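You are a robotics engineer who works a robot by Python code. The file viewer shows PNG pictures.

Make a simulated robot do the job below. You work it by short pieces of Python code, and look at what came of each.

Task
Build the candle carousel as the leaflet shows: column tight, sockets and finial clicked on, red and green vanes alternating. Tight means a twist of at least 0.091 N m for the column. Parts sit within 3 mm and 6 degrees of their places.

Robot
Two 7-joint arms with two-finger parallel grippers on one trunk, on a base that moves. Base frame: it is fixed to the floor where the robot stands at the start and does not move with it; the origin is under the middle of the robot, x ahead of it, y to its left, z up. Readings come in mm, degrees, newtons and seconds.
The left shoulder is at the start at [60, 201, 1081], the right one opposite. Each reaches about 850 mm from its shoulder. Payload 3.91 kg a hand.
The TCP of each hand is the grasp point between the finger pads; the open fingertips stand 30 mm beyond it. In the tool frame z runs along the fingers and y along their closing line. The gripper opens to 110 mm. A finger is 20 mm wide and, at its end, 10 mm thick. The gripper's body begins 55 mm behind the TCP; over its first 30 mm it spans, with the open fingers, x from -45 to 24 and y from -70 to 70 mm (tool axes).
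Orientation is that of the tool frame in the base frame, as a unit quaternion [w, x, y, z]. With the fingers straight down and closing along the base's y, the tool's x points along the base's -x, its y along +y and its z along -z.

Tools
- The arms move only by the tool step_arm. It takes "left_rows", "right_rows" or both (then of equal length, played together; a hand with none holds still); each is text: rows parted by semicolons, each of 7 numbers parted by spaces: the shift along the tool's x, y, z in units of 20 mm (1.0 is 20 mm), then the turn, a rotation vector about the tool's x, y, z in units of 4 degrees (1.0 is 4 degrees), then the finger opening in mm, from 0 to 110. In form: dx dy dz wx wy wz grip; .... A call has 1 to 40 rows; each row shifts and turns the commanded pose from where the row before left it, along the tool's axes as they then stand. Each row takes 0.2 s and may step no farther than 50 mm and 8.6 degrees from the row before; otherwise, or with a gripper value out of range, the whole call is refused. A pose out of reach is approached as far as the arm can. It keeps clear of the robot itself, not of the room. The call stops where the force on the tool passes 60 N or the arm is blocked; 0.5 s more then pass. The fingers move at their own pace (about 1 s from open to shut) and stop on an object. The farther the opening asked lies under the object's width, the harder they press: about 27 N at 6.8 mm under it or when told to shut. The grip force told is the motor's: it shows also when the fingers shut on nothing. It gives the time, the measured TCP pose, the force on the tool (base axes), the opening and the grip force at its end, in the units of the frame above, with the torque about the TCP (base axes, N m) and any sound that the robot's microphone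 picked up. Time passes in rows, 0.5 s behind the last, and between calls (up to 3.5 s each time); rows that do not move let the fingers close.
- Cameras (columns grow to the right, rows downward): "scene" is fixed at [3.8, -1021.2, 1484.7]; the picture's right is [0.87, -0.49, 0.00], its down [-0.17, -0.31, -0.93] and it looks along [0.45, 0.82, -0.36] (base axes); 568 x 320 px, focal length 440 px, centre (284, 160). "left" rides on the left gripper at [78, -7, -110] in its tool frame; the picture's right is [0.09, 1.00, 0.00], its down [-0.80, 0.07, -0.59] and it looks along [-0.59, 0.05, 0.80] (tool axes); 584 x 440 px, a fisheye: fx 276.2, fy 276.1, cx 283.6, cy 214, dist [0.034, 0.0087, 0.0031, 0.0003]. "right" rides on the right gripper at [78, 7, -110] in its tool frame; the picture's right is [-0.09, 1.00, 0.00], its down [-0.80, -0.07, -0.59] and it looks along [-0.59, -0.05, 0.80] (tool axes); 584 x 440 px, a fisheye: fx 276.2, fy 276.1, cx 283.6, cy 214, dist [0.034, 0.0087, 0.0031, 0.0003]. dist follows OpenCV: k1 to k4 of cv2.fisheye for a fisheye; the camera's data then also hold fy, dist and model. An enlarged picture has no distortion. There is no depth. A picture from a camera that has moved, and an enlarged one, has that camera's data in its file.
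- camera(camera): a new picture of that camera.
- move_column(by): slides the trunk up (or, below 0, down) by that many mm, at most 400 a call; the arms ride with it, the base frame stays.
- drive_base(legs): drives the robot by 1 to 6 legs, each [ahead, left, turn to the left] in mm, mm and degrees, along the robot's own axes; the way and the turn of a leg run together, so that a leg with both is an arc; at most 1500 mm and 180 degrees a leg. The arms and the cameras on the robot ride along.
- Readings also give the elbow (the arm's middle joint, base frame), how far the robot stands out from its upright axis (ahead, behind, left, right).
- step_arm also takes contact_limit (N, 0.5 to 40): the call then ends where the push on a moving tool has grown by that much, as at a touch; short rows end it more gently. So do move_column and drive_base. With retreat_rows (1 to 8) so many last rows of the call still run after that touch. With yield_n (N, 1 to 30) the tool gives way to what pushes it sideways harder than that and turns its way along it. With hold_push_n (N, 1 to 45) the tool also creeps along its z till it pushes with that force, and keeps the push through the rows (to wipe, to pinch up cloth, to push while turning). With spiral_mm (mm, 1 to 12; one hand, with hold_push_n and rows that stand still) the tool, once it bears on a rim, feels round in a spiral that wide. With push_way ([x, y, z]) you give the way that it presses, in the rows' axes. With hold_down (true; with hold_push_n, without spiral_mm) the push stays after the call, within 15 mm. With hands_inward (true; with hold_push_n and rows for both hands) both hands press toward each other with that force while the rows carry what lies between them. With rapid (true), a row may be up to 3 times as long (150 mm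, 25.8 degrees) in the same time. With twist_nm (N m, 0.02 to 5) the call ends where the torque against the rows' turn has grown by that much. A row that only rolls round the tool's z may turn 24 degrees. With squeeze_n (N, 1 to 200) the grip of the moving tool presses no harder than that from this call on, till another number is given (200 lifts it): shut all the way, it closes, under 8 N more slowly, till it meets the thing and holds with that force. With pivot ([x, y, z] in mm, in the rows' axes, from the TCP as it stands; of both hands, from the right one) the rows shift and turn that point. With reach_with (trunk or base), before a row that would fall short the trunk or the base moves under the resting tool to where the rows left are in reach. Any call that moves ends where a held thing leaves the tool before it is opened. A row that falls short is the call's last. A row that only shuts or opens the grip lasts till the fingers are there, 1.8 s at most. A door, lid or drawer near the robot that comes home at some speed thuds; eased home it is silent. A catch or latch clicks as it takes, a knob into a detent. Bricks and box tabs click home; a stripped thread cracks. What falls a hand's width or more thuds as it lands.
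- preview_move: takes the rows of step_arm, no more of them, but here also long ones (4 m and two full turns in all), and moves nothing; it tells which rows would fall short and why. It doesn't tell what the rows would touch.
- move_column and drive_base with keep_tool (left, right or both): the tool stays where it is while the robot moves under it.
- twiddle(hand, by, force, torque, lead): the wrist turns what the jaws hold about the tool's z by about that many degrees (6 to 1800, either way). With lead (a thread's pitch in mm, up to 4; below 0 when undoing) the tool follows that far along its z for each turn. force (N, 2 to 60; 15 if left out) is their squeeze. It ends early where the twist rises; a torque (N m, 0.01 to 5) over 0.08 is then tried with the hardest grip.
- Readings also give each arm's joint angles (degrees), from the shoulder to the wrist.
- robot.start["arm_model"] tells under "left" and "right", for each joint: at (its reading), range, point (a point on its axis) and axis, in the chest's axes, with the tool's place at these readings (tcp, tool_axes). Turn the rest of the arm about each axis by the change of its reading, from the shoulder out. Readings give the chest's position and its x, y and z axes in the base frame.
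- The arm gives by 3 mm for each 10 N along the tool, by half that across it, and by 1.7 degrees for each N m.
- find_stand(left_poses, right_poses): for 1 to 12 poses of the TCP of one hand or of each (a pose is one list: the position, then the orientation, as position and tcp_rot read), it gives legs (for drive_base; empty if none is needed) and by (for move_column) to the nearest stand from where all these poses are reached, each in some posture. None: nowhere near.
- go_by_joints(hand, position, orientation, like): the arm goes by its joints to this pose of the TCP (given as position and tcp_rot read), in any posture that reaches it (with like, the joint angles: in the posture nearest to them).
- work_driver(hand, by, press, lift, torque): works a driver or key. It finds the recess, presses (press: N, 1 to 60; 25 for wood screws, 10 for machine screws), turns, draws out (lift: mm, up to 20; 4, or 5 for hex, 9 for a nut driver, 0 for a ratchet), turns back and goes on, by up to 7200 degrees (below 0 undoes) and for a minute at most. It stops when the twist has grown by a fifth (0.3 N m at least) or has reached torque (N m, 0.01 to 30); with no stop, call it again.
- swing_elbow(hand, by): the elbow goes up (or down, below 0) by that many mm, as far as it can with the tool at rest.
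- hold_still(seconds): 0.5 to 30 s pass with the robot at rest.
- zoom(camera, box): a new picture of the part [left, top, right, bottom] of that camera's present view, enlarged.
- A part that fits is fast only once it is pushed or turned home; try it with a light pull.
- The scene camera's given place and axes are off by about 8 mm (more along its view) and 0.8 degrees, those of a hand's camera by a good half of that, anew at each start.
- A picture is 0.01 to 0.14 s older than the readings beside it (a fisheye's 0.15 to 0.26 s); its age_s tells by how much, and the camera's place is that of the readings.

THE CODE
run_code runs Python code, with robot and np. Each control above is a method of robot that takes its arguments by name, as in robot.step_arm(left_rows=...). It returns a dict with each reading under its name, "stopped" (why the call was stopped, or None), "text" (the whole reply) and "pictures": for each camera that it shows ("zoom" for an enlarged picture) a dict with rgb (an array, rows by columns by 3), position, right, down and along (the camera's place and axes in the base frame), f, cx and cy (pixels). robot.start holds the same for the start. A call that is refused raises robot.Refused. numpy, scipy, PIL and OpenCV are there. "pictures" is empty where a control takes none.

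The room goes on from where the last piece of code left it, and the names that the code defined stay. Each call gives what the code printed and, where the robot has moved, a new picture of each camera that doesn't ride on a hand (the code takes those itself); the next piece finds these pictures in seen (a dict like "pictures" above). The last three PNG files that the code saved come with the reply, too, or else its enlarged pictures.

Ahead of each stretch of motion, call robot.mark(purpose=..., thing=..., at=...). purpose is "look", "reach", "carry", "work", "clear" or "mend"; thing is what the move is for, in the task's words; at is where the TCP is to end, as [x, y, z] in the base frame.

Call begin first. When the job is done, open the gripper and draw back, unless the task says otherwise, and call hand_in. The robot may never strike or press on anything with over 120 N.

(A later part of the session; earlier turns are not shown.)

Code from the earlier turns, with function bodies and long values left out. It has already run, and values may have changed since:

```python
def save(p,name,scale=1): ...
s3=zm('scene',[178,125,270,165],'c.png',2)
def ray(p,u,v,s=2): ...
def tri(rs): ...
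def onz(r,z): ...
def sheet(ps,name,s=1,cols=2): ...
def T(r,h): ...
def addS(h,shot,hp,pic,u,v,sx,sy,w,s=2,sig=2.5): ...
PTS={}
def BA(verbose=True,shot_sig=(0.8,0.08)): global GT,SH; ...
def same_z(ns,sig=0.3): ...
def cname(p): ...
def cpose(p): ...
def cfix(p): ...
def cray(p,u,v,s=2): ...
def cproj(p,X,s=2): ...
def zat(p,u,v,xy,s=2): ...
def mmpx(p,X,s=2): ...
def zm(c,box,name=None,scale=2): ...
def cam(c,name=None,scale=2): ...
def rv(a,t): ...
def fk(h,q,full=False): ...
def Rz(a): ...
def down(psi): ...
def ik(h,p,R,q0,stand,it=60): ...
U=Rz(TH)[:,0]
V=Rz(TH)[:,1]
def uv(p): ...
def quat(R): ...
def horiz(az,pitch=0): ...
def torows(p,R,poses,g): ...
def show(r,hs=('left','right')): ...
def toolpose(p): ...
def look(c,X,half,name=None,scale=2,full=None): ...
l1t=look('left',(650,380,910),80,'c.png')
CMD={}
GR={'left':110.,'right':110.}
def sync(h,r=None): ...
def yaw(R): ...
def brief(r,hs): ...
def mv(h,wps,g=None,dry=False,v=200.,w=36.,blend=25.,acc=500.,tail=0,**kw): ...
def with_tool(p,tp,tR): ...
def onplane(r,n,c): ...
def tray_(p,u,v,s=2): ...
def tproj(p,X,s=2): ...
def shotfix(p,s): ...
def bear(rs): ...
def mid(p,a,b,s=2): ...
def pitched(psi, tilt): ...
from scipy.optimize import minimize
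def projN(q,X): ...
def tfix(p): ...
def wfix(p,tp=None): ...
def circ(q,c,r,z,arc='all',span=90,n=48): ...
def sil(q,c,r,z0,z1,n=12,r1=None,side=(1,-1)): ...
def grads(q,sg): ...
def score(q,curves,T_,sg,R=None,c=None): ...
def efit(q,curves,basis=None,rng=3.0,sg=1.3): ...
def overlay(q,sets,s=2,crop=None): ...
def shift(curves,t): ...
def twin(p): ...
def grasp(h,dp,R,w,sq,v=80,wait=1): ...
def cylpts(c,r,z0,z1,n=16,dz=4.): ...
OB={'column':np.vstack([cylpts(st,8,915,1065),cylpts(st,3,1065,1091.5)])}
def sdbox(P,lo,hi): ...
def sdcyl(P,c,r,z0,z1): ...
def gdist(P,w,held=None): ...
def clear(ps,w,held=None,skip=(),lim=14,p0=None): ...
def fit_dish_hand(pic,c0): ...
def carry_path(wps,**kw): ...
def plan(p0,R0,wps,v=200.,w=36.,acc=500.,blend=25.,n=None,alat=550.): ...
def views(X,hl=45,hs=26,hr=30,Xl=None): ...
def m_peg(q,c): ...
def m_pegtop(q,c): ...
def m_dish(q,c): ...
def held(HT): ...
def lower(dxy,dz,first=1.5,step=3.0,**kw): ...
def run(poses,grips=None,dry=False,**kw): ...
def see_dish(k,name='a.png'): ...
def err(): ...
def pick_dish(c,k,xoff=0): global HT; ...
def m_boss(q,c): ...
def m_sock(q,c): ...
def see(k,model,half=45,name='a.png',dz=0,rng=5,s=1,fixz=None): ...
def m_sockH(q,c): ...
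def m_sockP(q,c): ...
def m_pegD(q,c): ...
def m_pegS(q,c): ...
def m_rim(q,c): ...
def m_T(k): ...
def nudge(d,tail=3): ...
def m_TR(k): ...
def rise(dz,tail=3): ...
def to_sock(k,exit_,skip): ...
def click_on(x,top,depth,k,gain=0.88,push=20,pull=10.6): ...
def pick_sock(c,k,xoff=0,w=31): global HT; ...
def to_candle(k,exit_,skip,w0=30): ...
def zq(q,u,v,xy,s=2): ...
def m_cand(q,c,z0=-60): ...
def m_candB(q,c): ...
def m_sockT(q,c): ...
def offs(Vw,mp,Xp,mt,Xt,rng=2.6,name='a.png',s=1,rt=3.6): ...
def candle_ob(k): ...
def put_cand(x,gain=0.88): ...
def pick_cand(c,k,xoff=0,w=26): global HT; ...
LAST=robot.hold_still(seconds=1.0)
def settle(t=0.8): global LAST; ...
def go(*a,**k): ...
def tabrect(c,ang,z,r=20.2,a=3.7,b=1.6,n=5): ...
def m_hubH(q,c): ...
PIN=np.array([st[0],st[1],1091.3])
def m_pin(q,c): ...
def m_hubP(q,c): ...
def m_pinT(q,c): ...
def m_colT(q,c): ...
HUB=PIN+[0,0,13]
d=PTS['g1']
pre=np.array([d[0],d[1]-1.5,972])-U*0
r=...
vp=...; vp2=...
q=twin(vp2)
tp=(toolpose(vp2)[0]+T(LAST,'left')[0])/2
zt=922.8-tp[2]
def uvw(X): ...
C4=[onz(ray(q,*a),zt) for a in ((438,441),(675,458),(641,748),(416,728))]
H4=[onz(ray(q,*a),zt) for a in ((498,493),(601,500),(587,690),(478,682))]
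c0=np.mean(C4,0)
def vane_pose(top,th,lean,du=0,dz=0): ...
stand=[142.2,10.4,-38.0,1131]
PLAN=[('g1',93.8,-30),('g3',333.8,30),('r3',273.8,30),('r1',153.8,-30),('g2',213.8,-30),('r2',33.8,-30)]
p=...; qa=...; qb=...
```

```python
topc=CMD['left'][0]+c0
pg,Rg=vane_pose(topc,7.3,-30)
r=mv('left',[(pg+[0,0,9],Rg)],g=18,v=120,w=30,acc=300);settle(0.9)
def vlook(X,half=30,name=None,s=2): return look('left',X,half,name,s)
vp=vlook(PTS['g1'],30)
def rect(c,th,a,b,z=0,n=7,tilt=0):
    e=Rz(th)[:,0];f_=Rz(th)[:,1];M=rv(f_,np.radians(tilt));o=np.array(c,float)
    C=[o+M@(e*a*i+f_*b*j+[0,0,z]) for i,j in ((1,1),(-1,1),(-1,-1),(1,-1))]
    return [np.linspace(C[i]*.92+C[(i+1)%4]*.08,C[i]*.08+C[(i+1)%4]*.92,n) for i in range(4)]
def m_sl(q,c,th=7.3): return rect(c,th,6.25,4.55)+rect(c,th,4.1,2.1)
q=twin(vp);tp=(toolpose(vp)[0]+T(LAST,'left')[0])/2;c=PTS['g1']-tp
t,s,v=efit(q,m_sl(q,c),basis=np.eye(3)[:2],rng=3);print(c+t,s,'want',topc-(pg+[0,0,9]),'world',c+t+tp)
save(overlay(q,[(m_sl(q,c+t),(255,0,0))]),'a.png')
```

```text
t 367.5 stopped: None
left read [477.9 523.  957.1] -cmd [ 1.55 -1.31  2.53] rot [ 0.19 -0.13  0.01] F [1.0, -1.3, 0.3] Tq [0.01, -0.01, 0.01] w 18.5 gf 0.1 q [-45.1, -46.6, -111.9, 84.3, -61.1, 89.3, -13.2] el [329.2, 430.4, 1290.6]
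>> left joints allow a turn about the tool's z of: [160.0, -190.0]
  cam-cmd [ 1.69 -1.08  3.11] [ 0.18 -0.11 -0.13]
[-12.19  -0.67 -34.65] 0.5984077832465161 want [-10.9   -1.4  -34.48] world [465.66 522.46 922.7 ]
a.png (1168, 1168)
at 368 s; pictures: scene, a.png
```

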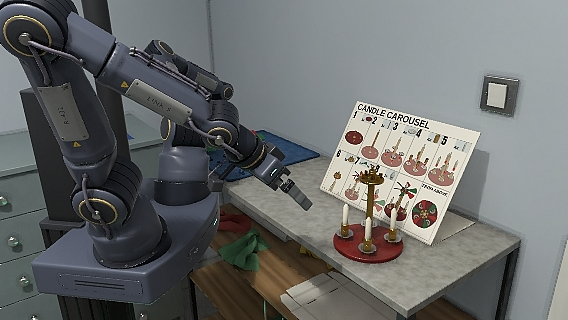

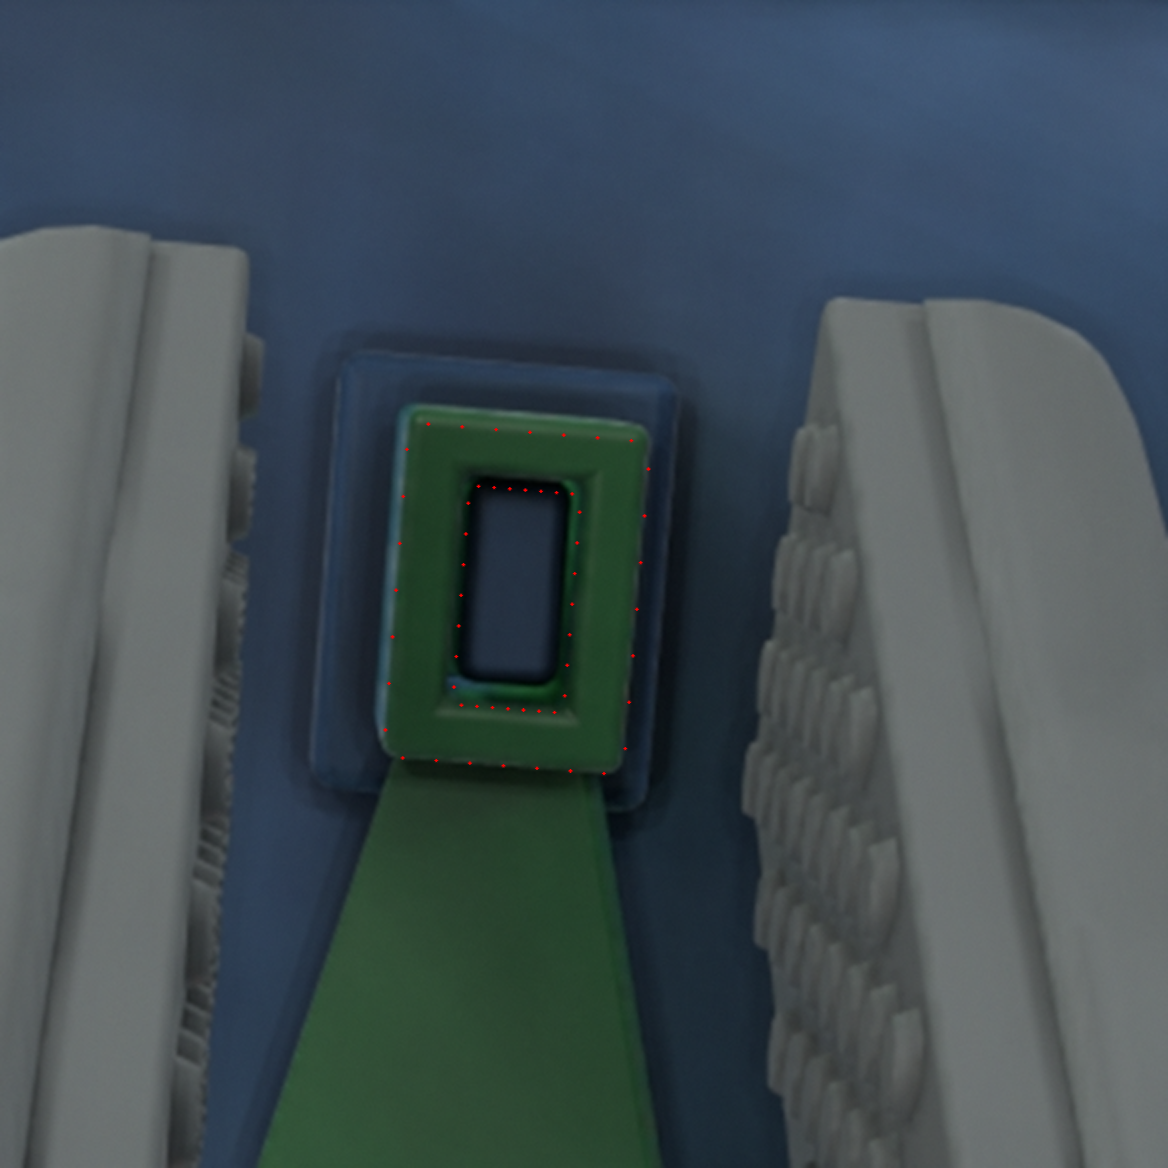

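```python
def pick_vane(rel,lean,k,du=0,dz=0,th=7.3):
    global HV,LEAN
    p,R=CMD['left'];pg,Rg=vane_pose(p+rel,th,lean,du,dz);print('move',pg-p)
    ps=plan(p,R,[(pg,Rg)],v=40,acc=150,w=10)
    r=run({'left':ps+[ps[-1]]*4},{'left':[16]*(len(ps)+3)+[0]},squeeze_n=20);OB.pop(k,None);settle(0.5)
    LEAN=lean;HV=Rg.T@(p+rel-pg);return r
r=pick_vane(c+t,-30,'g1')
vp=vlook(PTS['g1'],30);q=twin(vp);c=CMD['left'][1]@HV
t,s,v=efit(q,m_sl(q,c),basis=np.eye(3)[:2],rng=3);print(t,s)
save(overlay(q,[(m_sl(q,c+t),(255,0,0))]),'a.png')
```

```text
move [-1.29  0.72 -9.17]
t 371.2 stopped: None
left read [478.  525.  949.6] -cmd [ 2.94 -0.04  4.2 ] rot [ 0.19 -0.13  0.01] F [-0.6, 0.4, 0.0] Tq [0.01, -0.01, 0.01] w 8.7 gf 16.1 q [-45.5, -47.7, -112.6, 84.3, -61.9, 88.6, -12.8] el [327.8, 433.1, 1286.2]
>> left joints allow a turn about the tool's z of: [160.0, -190.0]
  cam-cmd [1.97 0.43 2.69] [ 0.27 -0.07 -0.06]
[-0.06  0.04  0.  ] 0.5328365236689186
a.png (1168, 1168)
at 372 s; pictures: scene, a.png
```

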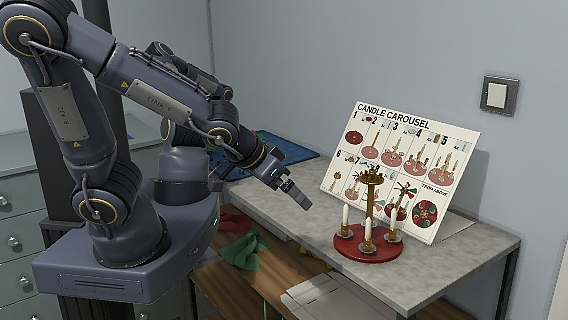

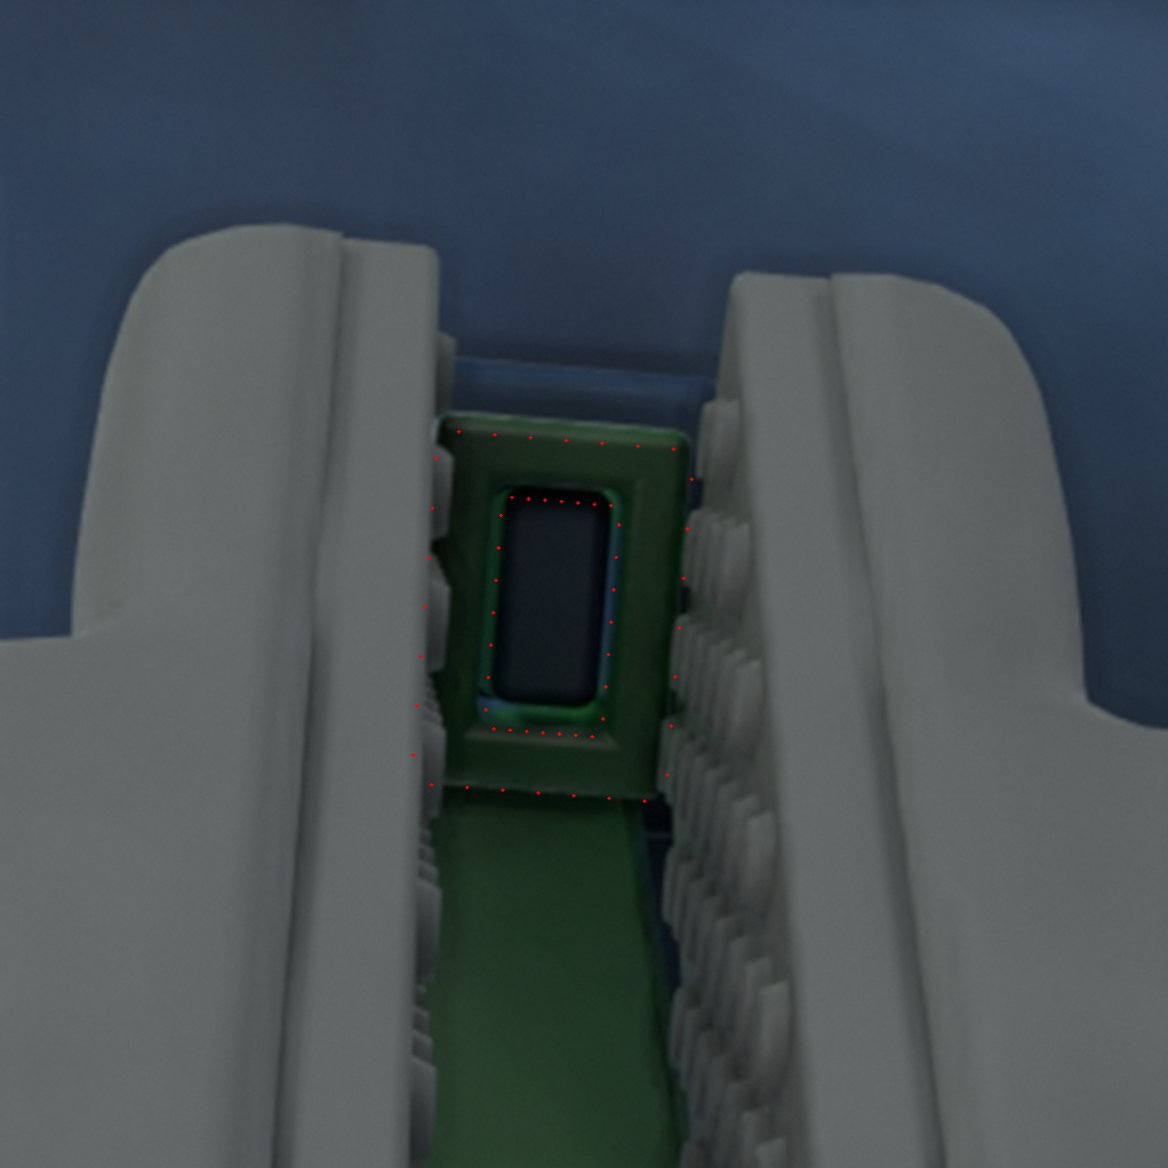

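```python
import inspect
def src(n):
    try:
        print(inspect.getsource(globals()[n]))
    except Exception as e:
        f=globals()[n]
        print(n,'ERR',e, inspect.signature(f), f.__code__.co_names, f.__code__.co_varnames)
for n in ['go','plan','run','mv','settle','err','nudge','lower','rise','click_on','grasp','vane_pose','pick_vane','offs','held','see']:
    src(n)
print(CMD,GR,HV,LEAN)
print({k:(v.shape, np.round(v.mean(0))) for k,v in OB.items()})
```

```text
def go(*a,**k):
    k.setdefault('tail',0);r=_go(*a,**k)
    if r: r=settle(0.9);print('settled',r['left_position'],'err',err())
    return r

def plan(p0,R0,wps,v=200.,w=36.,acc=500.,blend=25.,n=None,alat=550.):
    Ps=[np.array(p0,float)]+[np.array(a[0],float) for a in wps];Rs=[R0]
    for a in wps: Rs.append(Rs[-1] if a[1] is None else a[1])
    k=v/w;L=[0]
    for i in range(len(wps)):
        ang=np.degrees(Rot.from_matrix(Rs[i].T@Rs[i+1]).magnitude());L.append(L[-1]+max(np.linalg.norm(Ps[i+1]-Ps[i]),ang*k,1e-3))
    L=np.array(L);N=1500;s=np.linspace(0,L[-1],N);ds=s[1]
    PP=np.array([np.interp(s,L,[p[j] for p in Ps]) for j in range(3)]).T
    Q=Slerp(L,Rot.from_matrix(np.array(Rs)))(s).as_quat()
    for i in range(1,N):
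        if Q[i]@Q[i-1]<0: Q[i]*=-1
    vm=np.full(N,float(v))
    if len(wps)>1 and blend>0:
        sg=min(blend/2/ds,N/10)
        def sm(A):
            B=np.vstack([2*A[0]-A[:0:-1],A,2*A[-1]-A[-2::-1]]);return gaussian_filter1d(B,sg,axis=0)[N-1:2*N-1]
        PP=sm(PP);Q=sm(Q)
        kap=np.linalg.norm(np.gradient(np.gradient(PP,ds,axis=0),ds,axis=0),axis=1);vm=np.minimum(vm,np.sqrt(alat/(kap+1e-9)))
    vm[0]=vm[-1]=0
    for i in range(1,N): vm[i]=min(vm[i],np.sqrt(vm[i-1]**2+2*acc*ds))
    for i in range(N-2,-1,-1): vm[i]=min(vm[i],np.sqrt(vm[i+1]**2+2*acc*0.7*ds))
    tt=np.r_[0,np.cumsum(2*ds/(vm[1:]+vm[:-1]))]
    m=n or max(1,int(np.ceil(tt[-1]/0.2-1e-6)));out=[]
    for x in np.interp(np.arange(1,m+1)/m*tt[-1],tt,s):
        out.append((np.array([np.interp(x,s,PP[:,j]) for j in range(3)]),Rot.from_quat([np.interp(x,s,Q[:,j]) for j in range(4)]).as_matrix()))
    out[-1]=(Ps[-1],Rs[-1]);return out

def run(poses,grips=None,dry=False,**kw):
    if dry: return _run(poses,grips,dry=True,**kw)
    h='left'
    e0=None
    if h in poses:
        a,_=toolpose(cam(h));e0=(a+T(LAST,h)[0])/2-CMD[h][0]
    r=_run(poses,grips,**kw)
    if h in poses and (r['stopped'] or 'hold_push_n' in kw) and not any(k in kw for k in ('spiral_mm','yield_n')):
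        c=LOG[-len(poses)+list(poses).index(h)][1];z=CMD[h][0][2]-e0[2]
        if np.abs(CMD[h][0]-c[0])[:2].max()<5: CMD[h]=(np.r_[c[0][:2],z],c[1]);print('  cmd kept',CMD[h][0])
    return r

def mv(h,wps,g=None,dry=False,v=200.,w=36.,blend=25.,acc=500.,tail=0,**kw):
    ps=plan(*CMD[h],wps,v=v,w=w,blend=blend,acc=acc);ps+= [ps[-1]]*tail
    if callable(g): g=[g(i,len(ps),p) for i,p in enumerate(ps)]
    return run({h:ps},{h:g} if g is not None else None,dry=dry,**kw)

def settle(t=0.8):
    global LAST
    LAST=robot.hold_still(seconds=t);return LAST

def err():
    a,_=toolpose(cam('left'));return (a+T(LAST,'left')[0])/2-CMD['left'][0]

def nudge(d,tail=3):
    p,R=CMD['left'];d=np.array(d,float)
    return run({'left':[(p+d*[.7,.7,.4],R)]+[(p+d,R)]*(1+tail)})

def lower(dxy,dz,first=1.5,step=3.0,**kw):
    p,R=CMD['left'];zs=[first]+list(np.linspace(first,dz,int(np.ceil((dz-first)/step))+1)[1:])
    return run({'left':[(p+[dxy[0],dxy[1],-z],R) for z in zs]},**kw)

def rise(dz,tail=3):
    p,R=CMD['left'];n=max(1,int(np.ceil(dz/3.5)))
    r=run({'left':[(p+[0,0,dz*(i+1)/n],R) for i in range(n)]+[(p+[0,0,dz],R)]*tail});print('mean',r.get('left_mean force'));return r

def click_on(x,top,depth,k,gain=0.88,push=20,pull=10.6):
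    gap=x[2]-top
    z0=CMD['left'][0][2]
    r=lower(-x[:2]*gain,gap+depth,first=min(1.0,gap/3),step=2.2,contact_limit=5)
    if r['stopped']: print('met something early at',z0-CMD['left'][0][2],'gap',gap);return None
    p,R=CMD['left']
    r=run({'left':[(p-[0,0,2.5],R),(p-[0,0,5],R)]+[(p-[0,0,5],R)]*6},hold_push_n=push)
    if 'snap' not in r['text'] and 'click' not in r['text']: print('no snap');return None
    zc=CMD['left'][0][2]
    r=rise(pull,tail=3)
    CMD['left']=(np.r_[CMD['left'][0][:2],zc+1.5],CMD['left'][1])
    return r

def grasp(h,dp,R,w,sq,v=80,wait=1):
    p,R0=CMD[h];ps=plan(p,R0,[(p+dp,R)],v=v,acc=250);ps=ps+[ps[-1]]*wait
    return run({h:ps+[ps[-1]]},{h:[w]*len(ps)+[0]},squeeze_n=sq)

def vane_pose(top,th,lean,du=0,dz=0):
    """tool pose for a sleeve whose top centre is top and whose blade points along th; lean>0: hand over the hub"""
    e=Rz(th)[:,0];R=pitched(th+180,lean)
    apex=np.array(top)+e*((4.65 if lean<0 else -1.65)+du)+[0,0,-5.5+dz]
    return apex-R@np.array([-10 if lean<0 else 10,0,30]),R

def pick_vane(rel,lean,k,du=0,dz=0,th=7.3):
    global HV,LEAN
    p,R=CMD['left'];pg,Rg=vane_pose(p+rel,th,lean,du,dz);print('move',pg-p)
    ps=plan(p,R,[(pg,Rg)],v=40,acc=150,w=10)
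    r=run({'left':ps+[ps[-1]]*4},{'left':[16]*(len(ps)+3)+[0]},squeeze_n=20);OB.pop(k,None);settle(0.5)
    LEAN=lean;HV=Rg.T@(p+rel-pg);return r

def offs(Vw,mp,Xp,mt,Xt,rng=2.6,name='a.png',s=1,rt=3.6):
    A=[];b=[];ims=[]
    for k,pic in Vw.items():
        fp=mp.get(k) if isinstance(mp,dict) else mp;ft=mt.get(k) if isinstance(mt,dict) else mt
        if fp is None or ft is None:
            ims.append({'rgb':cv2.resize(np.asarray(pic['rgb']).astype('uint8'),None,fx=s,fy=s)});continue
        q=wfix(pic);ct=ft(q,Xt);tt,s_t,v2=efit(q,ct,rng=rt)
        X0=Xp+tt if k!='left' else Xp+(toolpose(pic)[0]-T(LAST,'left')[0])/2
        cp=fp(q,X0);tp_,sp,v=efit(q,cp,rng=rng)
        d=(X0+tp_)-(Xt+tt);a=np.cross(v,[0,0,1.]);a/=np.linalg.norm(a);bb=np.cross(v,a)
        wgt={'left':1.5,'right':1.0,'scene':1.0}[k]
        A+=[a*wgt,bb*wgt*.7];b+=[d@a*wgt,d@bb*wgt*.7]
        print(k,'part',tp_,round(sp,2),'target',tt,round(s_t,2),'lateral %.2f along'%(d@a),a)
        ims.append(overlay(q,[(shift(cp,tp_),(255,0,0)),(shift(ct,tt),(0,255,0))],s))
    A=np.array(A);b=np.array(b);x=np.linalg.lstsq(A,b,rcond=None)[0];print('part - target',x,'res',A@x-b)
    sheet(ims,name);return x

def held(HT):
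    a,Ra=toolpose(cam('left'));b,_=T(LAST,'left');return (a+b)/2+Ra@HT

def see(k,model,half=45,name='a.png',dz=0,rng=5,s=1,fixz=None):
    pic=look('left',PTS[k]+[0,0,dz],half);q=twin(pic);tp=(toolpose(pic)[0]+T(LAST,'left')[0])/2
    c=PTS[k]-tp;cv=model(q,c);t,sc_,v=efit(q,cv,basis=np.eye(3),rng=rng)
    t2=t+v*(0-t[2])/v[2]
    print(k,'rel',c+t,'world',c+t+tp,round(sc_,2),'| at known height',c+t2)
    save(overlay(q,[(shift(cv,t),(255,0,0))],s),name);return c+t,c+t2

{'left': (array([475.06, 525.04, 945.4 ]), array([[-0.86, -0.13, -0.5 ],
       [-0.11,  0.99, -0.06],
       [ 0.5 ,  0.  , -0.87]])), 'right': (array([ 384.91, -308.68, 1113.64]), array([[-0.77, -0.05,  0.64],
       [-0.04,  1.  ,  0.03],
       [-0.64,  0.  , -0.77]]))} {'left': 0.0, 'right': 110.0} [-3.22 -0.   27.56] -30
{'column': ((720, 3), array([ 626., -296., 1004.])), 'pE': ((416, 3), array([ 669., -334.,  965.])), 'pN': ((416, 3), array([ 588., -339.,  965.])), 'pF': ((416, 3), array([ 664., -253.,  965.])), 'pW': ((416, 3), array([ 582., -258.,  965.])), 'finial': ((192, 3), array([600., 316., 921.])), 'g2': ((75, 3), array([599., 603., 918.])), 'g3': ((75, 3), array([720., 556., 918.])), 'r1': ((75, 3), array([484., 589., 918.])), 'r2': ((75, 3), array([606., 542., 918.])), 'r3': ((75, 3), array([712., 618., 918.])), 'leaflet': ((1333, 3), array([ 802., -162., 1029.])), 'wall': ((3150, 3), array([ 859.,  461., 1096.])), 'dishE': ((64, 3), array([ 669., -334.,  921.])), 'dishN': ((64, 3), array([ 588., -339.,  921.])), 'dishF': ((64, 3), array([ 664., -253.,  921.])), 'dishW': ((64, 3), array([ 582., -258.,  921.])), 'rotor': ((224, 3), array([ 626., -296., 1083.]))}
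at 372 s; pictures: none, as the robot has not moved
```

```python
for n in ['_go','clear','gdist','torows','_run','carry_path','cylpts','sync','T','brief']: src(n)
a=cam('left');b=cam('right');c=cam('scene')
sheet([a,b,c],'a.png')
z=look('right',HUB+[0,0,-20],35,'b.png',1)
print(HUB,PLAN)
print(robot.hold_still.__doc__)
```

```text
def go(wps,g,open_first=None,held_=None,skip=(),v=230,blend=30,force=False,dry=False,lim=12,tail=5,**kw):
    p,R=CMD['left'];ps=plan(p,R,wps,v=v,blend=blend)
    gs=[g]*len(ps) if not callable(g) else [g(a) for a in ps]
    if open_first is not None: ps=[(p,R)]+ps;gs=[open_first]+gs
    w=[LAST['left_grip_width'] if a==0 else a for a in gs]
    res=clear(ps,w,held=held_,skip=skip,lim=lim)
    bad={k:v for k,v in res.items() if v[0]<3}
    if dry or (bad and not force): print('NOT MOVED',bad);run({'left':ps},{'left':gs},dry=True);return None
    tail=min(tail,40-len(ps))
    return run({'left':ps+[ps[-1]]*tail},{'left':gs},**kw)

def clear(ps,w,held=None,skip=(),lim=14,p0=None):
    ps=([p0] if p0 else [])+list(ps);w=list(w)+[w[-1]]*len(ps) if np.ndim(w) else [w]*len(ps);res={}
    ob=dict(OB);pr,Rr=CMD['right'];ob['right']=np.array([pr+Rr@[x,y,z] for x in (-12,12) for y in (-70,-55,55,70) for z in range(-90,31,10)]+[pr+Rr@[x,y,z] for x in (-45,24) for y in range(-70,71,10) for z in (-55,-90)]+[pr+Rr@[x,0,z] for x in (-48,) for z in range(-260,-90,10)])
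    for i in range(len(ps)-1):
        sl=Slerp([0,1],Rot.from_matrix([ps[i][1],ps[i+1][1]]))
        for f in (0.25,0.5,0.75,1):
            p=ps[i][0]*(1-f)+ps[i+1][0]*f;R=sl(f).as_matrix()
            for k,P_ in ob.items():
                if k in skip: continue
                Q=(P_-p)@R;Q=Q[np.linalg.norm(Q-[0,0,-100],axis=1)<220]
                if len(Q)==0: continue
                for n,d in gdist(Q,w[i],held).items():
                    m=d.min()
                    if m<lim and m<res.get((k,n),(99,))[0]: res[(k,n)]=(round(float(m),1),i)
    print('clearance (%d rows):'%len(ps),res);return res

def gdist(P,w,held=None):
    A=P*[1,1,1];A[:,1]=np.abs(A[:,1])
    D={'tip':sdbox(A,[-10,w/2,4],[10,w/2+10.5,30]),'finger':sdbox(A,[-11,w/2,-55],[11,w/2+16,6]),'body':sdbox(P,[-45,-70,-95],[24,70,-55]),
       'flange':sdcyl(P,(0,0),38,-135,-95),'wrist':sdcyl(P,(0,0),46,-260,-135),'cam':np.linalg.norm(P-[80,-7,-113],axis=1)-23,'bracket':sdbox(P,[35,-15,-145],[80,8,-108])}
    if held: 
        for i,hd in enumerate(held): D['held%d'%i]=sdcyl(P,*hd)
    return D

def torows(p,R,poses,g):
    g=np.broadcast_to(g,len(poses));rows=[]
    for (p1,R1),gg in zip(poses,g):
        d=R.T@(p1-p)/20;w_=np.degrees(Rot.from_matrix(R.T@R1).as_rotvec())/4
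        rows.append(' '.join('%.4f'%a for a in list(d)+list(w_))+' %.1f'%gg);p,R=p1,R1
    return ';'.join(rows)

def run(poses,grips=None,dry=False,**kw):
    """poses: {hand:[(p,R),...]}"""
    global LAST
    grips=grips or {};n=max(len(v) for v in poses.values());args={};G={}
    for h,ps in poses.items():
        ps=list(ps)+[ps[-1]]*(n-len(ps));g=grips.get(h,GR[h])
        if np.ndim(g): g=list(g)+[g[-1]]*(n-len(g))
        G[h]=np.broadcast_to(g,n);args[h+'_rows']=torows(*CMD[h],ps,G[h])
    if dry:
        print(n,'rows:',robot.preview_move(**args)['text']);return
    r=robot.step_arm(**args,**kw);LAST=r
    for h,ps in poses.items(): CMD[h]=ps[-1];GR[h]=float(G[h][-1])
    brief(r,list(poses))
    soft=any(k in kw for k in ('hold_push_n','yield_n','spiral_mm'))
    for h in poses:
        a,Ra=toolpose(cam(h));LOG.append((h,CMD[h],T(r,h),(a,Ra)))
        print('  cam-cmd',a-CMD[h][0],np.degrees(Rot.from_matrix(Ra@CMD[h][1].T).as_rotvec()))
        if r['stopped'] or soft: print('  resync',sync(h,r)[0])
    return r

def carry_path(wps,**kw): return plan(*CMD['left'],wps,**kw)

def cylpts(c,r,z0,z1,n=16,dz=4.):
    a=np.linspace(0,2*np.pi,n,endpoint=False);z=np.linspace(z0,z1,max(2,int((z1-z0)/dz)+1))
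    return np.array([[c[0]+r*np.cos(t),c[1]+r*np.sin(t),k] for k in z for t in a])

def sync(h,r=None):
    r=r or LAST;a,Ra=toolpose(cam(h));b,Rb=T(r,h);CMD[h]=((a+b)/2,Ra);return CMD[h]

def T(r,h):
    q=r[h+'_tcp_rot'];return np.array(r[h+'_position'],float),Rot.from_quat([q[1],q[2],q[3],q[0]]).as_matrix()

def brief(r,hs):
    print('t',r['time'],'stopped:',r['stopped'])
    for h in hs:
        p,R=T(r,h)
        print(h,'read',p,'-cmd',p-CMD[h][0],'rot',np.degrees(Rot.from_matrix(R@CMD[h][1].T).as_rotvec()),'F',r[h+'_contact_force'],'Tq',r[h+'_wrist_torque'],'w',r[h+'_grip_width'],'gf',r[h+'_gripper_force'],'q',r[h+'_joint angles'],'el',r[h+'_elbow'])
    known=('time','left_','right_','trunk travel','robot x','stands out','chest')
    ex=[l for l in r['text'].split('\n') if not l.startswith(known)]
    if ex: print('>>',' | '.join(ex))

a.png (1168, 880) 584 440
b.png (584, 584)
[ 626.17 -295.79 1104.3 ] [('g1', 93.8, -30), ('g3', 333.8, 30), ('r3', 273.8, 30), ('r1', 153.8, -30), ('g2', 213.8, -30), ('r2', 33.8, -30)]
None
at 372 s; pictures: a.png, b.png
```

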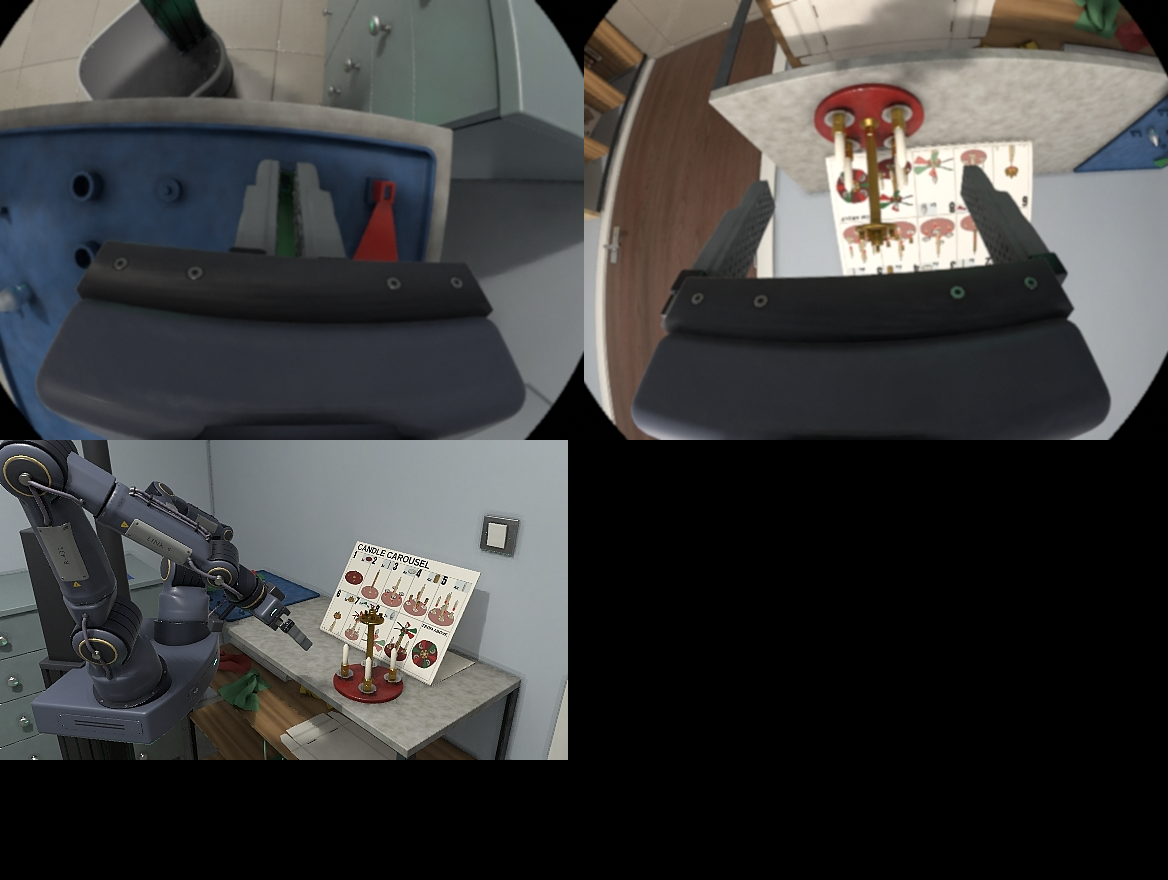

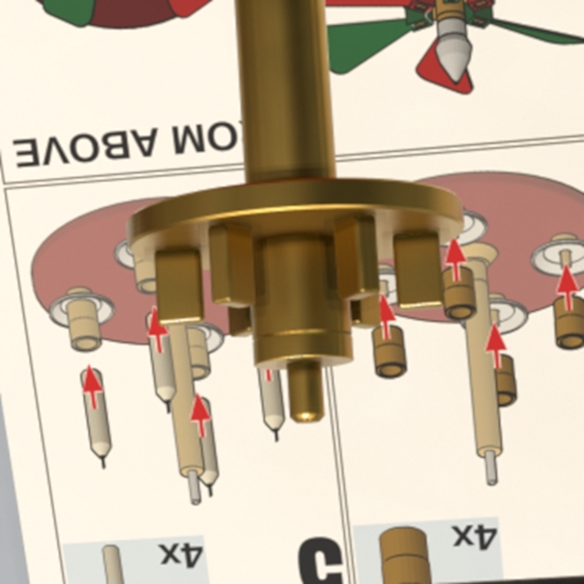

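```python
HUB=np.array([625.8,-296.1,1104.3]);SH=14.5;DROOP=2.7
def slot(th,gap=0): return HUB+Rz(th)[:,0]*20.2+[0,0,-16.65+gap+SH]   # sleeve top when its bottom is gap over the tab's top
def put_pose(th,gap):
    R=pitched(th+180,LEAN+DROOP);return slot(th,gap)-R@HV,R
def vane_pts(top,th):
    e=Rz(th)[:,0];f_=Rz(th)[:,1];P_=[top+e*a+f_*b+[0,0,z] for a in(-6.25,0,6.25) for b in(-4.55,4.55) for z in(0,-7,-14.5)]
    for u in np.linspace(8,69,13):
        hw=np.interp(u,[8,62,69],[4.5,17,12])
        for s in np.linspace(-1,1,7):
            for sg in (SG,): P_.append(top+e*u+f_*s*hw*np.cos(np.radians(26))+[0,0,-2+sg*s*hw*np.sin(np.radians(26))])
    return np.array(P_)
SG=1
p,R=CMD['left'];pt,Rt=put_pose(93.8,4.5)
print(pt,Rt@HV)
wps=[(p+[0,0,45],R),(np.array([520,330,1090.]),pitched(210,-29)),(pt+[0,90,38],pitched(268,-27.5)),(pt+[0,0,22],Rt),(pt,Rt)]
go(wps,0,dry=True,lim=25)
pic=look('left',PTS['r1']+[25,0,0],70,'a.png',1)
```

```text
[ 623.81 -266.19 1132.62] [  0.65  -9.76 -25.97]
clearance (23 rows): {('rotor', 'tip'): (7.9, 21), ('column', 'tip'): (19.1, 21)}
NOT MOVED {}
23 rows: every row is in reach
a.png (584, 584)
at 372 s; pictures: scene, a.png
```

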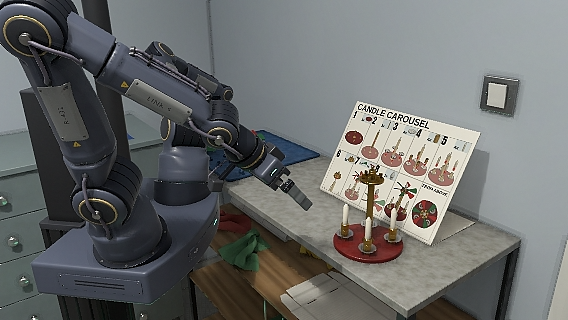

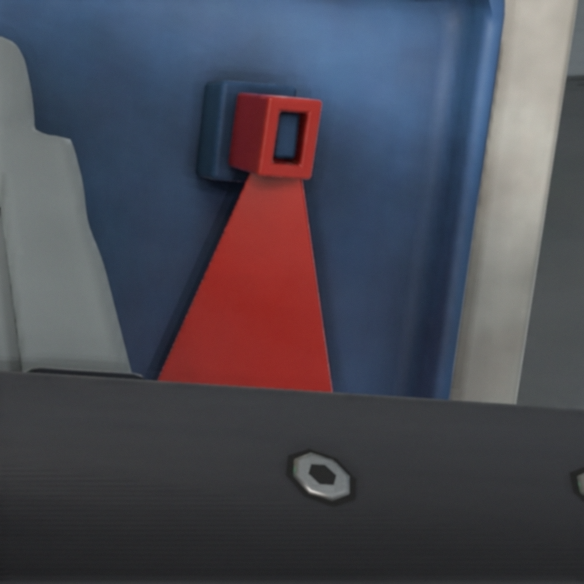

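```python
def go2(pre,wps,g,gpre=None,held_=None,skip=(),v=230,blend=30,dry=False,force=False,lim=12,w=36.,**kw):
    """pre: explicit first poses; then a planned path"""
    ps=list(pre)+plan(*pre[-1],wps,v=v,blend=blend,w=w)
    n0=len(pre);gs=list(gpre) if gpre is not None else [g if not callable(g) else 0]*n0
    gs+=[g(a) if callable(g) else g for a in ps[n0:]]
    wd=[LAST['left_grip_width'] if a==0 else a for a in gs]
    res=clear(ps,wd,held=held_,skip=skip,lim=lim);bad={k:v for k,v in res.items() if v[0]<2}
    if dry or (bad and not force) or len(ps)>40: print('NOT MOVED',bad,len(ps));run({'left':ps[:40]},{'left':gs[:40]},dry=True);return None
    r=run({'left':ps},{'left':gs},**kw);r=settle(0.9);print('settled',r['left_position'],'err',err());return r
def up_rows(zs=(2.5,7,13,21)):
    p,R=CMD['left'];return [(p+[0,0,z],R) for z in zs]
p,R=CMD['left']
wps=[(p+[0,0,55],R),(np.array([520,330,1090.]),pitched(210,-29)),(pt+[0,90,38],pitched(268,-27.5)),(pt+[0,0,22],Rt),(pt,Rt)]
robot.mark(purpose='carry',thing='green vane',at=[float(a) for a in pt])
r=go2(up_rows(),wps,0)
X=held(HV);print(X,slot(93.8,4.5))
Vw=views(slot(93.8,-6),hl=45,hs=30,hr=40,Xl=X)
sheet(list(Vw.values()),'a.png')
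```

```text
clearance (27 rows): {('rotor', 'tip'): (7.9, 25)}
t 378.0 stopped: None
left read [ 623.5 -266.7 1134.7] -cmd [-0.31 -0.51  2.08] rot [0.13 0.1  0.01] F [-0.4, -0.4, -0.3] Tq [0.0, 0.0, -0.01] w 8.7 gf 16.3 q [-36.8, 31.8, -32.2, 88.0, 18.6, 47.7, 129.5] el [426.5, 43.5, 1437.8]
>> left joints allow a turn about the tool's z of: [350.0, -70.0]
  cam-cmd [0.27 0.29 0.87] [ 0.26  0.16 -0.28]
settled [623.6, -266.7, 1134.6] err [ 0.06 -0.13  1.43]
[ 624.4  -275.95 1108.03] [ 624.46 -275.94 1106.65]
a.png (1168, 1168) 584 584
at 379 s; pictures: scene, a.png
```

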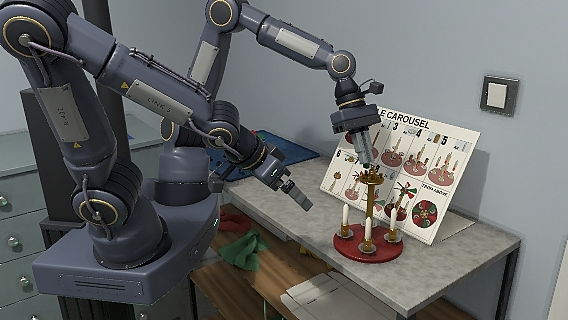

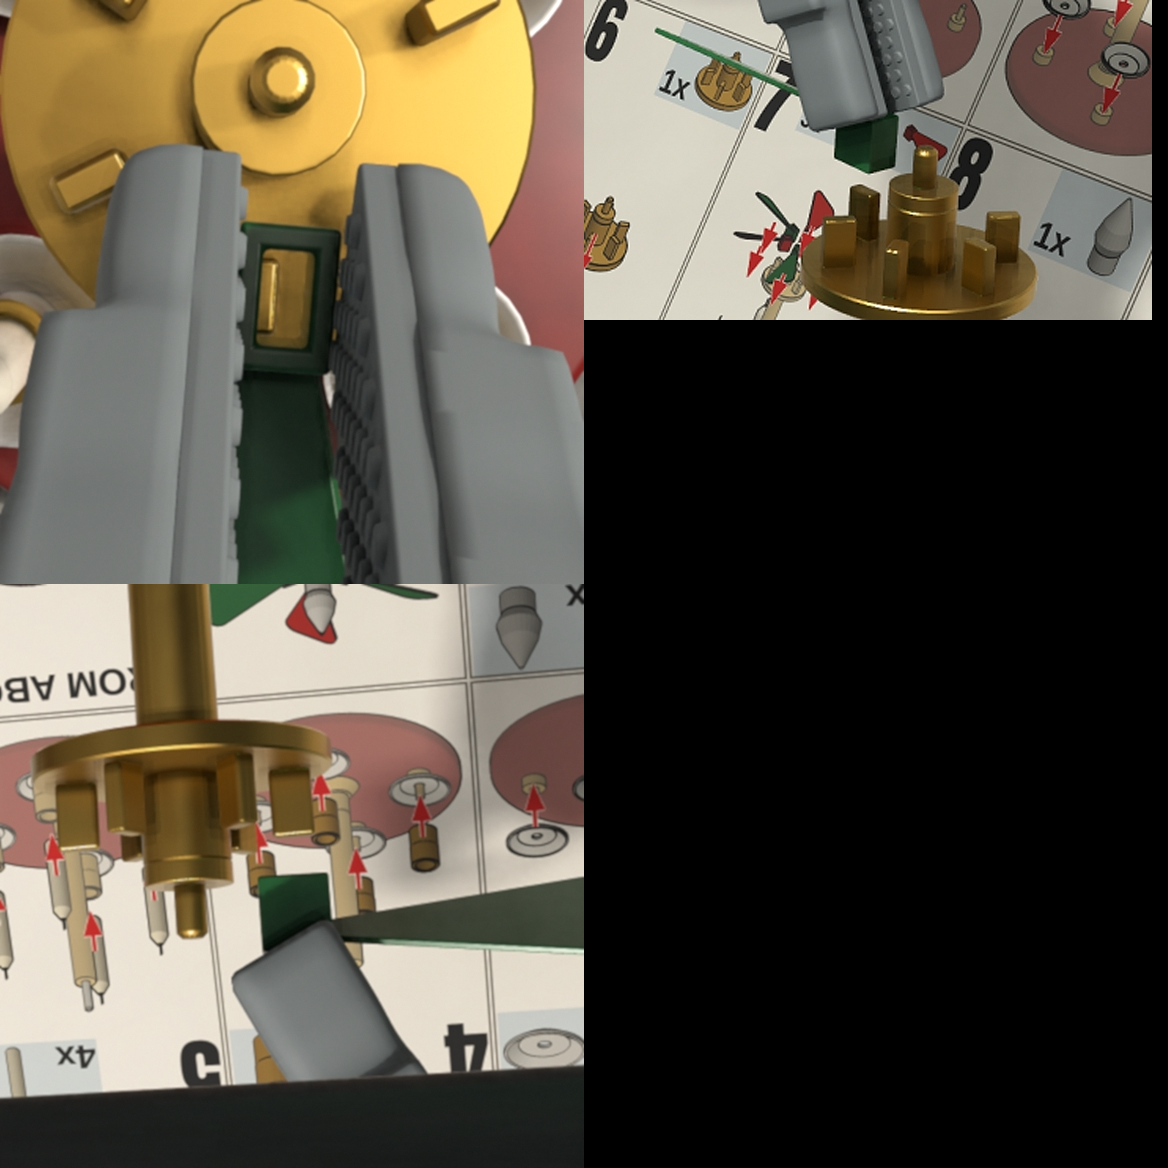

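```python
def boxedges(q,c,th,a,b,z0,z1,tilt=0,roll=0,top=True,bot=True,zv=None,n=7):
    """visible edges of a box; c is its origin, tilt>0: outer end down"""
    M=Rz(th)@rv([0,1,0],np.radians(tilt))@rv([1,0,0],np.radians(roll));o=M.T@(q['position']-c);out=[]
    vis={('x',1):o[0]>a,('x',-1):o[0]<-a,('y',1):o[1]>b,('y',-1):o[1]<-b,('z',1):o[2]>z1,('z',-1):o[2]<z0}
    def add(A,B):
        A=np.array(A,float);B=np.array(B,float);out.append(c+np.linspace(A*.92+B*.08,A*.08+B*.92,n)@M.T)
    zv=zv or (z0,z1)
    for i in(1,-1):
        for j in(1,-1):
            if vis[('x',i)] or vis[('y',j)]: add([i*a,j*b,zv[0]],[i*a,j*b,zv[1]])
    for k,z,use in((1,z1,top),(-1,z0,bot)):
        if not use: continue
        for i in(1,-1):
            if vis[('x',i)] or vis[('z',k)]: add([i*a,-b,z],[i*a,b,z])
            if vis[('y',i)] or vis[('z',k)]: add([-a,i*b,z],[a,i*b,z])
    return out
def pfit(q,f,x0,steps,sg=1.3):
    """fit parameters of curves f(x)"""
    x0=np.array(x0,float);F=lambda x:-score(q,f(x),np.zeros((1,3)),sg)[0]
    S=minimize(F,x0,method='Nelder-Mead',options=dict(initial_simplex=np.vstack([x0,x0+np.diag(steps)]),xatol=.005,fatol=1e-5,maxiter=600))
    return S.x,-S.fun
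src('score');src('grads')
q=wfix(Vw['left']);print(q['position'])
cv=m_hubH(q,HUB);t,s_,v=efit(q,[cv[1],cv[2],cv[3]],basis=np.eye(3)[:2],rng=3);print(t,s_)
Xs=toolpose(Vw['left'])[0]+toolpose(Vw['left'])[1]@HV
c2=m_sl(q,Xs,93.8);t2,s2,_=efit(q,c2,basis=np.eye(3)[:2],rng=1.5);print(t2,s2)
tabs=sum([tabrect(HUB+t,33.8+60*i,-16.65) for i in range(6)],[])
save(overlay(q,[(shift(cv,t)+tabs,(0,0,255)),(shift(c2,t2),(255,0,0))],2),'a.png')
print('hub',HUB+t,'sleeve',Xs+t2,'rel in slot frame',Rz(93.8).T@(Xs+t2-HUB-t))
```

```text
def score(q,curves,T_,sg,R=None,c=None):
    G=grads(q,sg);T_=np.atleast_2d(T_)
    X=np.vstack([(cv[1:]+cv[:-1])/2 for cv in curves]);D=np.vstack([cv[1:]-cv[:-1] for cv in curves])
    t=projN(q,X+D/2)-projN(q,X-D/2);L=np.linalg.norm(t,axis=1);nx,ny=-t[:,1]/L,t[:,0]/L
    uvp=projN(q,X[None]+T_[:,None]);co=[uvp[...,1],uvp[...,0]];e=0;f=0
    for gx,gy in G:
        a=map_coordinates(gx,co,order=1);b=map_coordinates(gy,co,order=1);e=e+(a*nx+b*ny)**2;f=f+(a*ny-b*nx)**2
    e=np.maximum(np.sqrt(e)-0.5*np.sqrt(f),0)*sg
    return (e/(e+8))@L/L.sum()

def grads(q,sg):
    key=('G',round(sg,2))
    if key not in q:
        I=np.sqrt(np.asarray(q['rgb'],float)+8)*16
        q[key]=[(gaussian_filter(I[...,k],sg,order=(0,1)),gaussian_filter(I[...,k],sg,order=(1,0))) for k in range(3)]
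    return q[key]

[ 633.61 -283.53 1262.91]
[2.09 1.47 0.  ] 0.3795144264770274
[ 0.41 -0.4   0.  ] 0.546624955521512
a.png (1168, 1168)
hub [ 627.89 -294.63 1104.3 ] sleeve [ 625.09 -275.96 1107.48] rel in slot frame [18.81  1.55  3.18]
at 379 s; pictures: a.png
```

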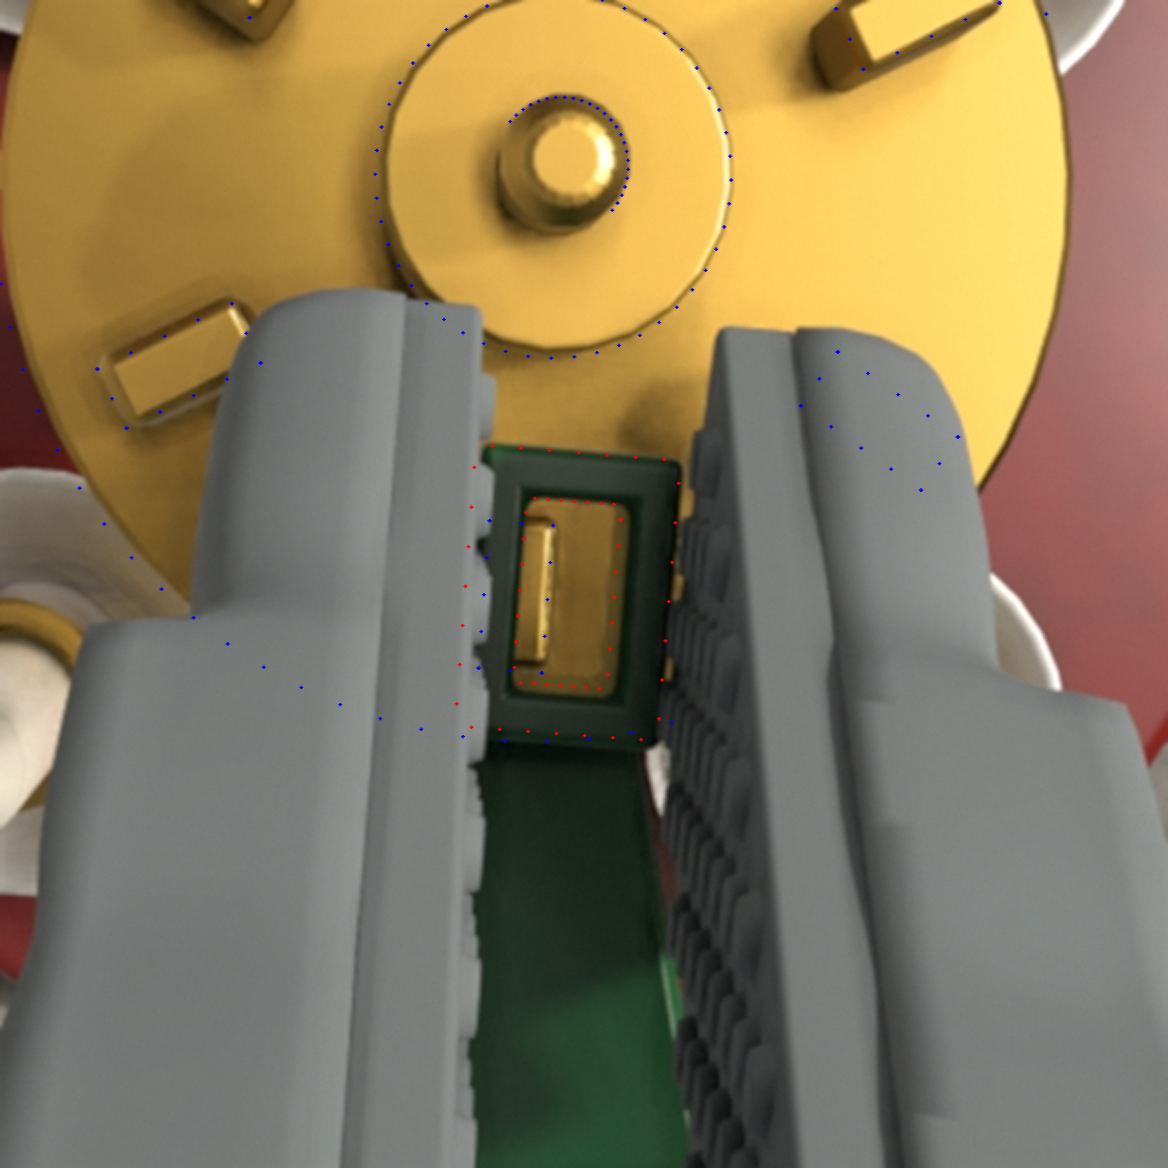

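```python
def hub_curves(q,c,yaw_,tabs=range(6)):
    if q['cam']=='left':
        return [circ(q,c,28.75,-30.2),circ(q,c,8.4,-9.1)]+sum([tabrect(c,yaw_+60*i,-16.65,a=3.7,b=1.7) for i in tabs],[])
    out=m_hubP(q,c)
    for i in tabs: out+=boxedges(q,c+Rz(yaw_+60*i)[:,0]*20.2,yaw_+60*i,3.7,1.7,-30.2,-16.65,bot=False,n=5)
    return out
def inimg(q,curves,m=4):
    out=[]
    H,W=np.asarray(q['rgb']).shape[:2]
    for c in curves:
        u=projN(q,c);ok=(u[:,0]>m)&(u[:,0]<W-m)&(u[:,1]>m)&(u[:,1]<H-m);i=0
        while i<len(c):
            j=i
            while j<len(c) and ok[j]: j+=1
            if j-i>1: out.append(c[i:j])
            i=j+1
    return out
ims=[]
Vw=views(slot(93.8,-6),hl=62,hs=30,hr=40,Xl=HUB+[0,5,-16])
for k in ('scene','right'):
    q=wfix(Vw[k]);t,s_,v=efit(q,m_hubP(q,HUB),rng=4);c=HUB+t
    ys=np.arange(20,48,1.);sc=[score(q,hub_curves(q,c,y),np.zeros((1,3)),1.3)[0] for y in ys];y=ys[np.argmax(sc)]
    X0=held(HV)+t
    f=lambda c_,tl: boxedges(q,c_,93.8,6.25,4.55,-SH,0,tilt=tl,top=False,zv=(-SH,-7))
    t2,s2,v=efit(q,f(X0,0),rng=3)
    a=np.cross(v,[0,0,1.]);a/=np.linalg.norm(a);b=np.cross(v,a)
    x,s3=pfit(q,lambda x:f(X0+x[0]*a+x[1]*b,x[2]),[t2@a,t2@b,0],[.3,.3,2])
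    Xf=X0+x[0]*a+x[1]*b
    print(k,'hub',t,s_,'yaw',y,'sleeve',t2,s2,x,s3,'rel',Rz(93.8).T@(X0+t2-c),'view',Rz(93.8).T@v)
    ims.append(overlay(q,[(hub_curves(q,c,y),(0,0,255)),(f(Xf,x[2]),(255,0,0))],2))
sheet(ims,'a.png',cols=1)
q=wfix(Vw['left'])
x,s_=pfit(q,lambda x:inimg(q,hub_curves(q,HUB+x[:3],x[3])),[2,1.4,-2,33.8],[.4,.4,2,1.5]);print(x,s_)
save(overlay(q,[(hub_curves(q,HUB+x[:3],x[3]),(0,0,255))],2),'b.png')
```

```text
scene hub [0.22 0.44 1.12] 0.5790273262407795 yaw 34.0 sleeve [-0.25  0.54  0.63] 0.8135636814147468 [-0.34 -0.59 -1.37] 0.8148139750044855 rel [20.76  0.27  4.36] view [ 0.67 -0.64 -0.38]
right hub [0.42 1.93 2.95] 0.666901361810285 yaw 34.0 sleeve [ 0.21 -0.82  1.19] 0.8218011879231757 [ 0.93 -1.22 -0.48] 0.8222437404715351 rel [19.37 -0.1   4.92] view [ 0.02 -0.99 -0.12]
a.png (1168, 2336) 1168 1168
[ 1.77  1.43 -2.35 33.33] 0.5248012511923725
b.png (1168, 1168)
at 379 s; pictures: b.png
```

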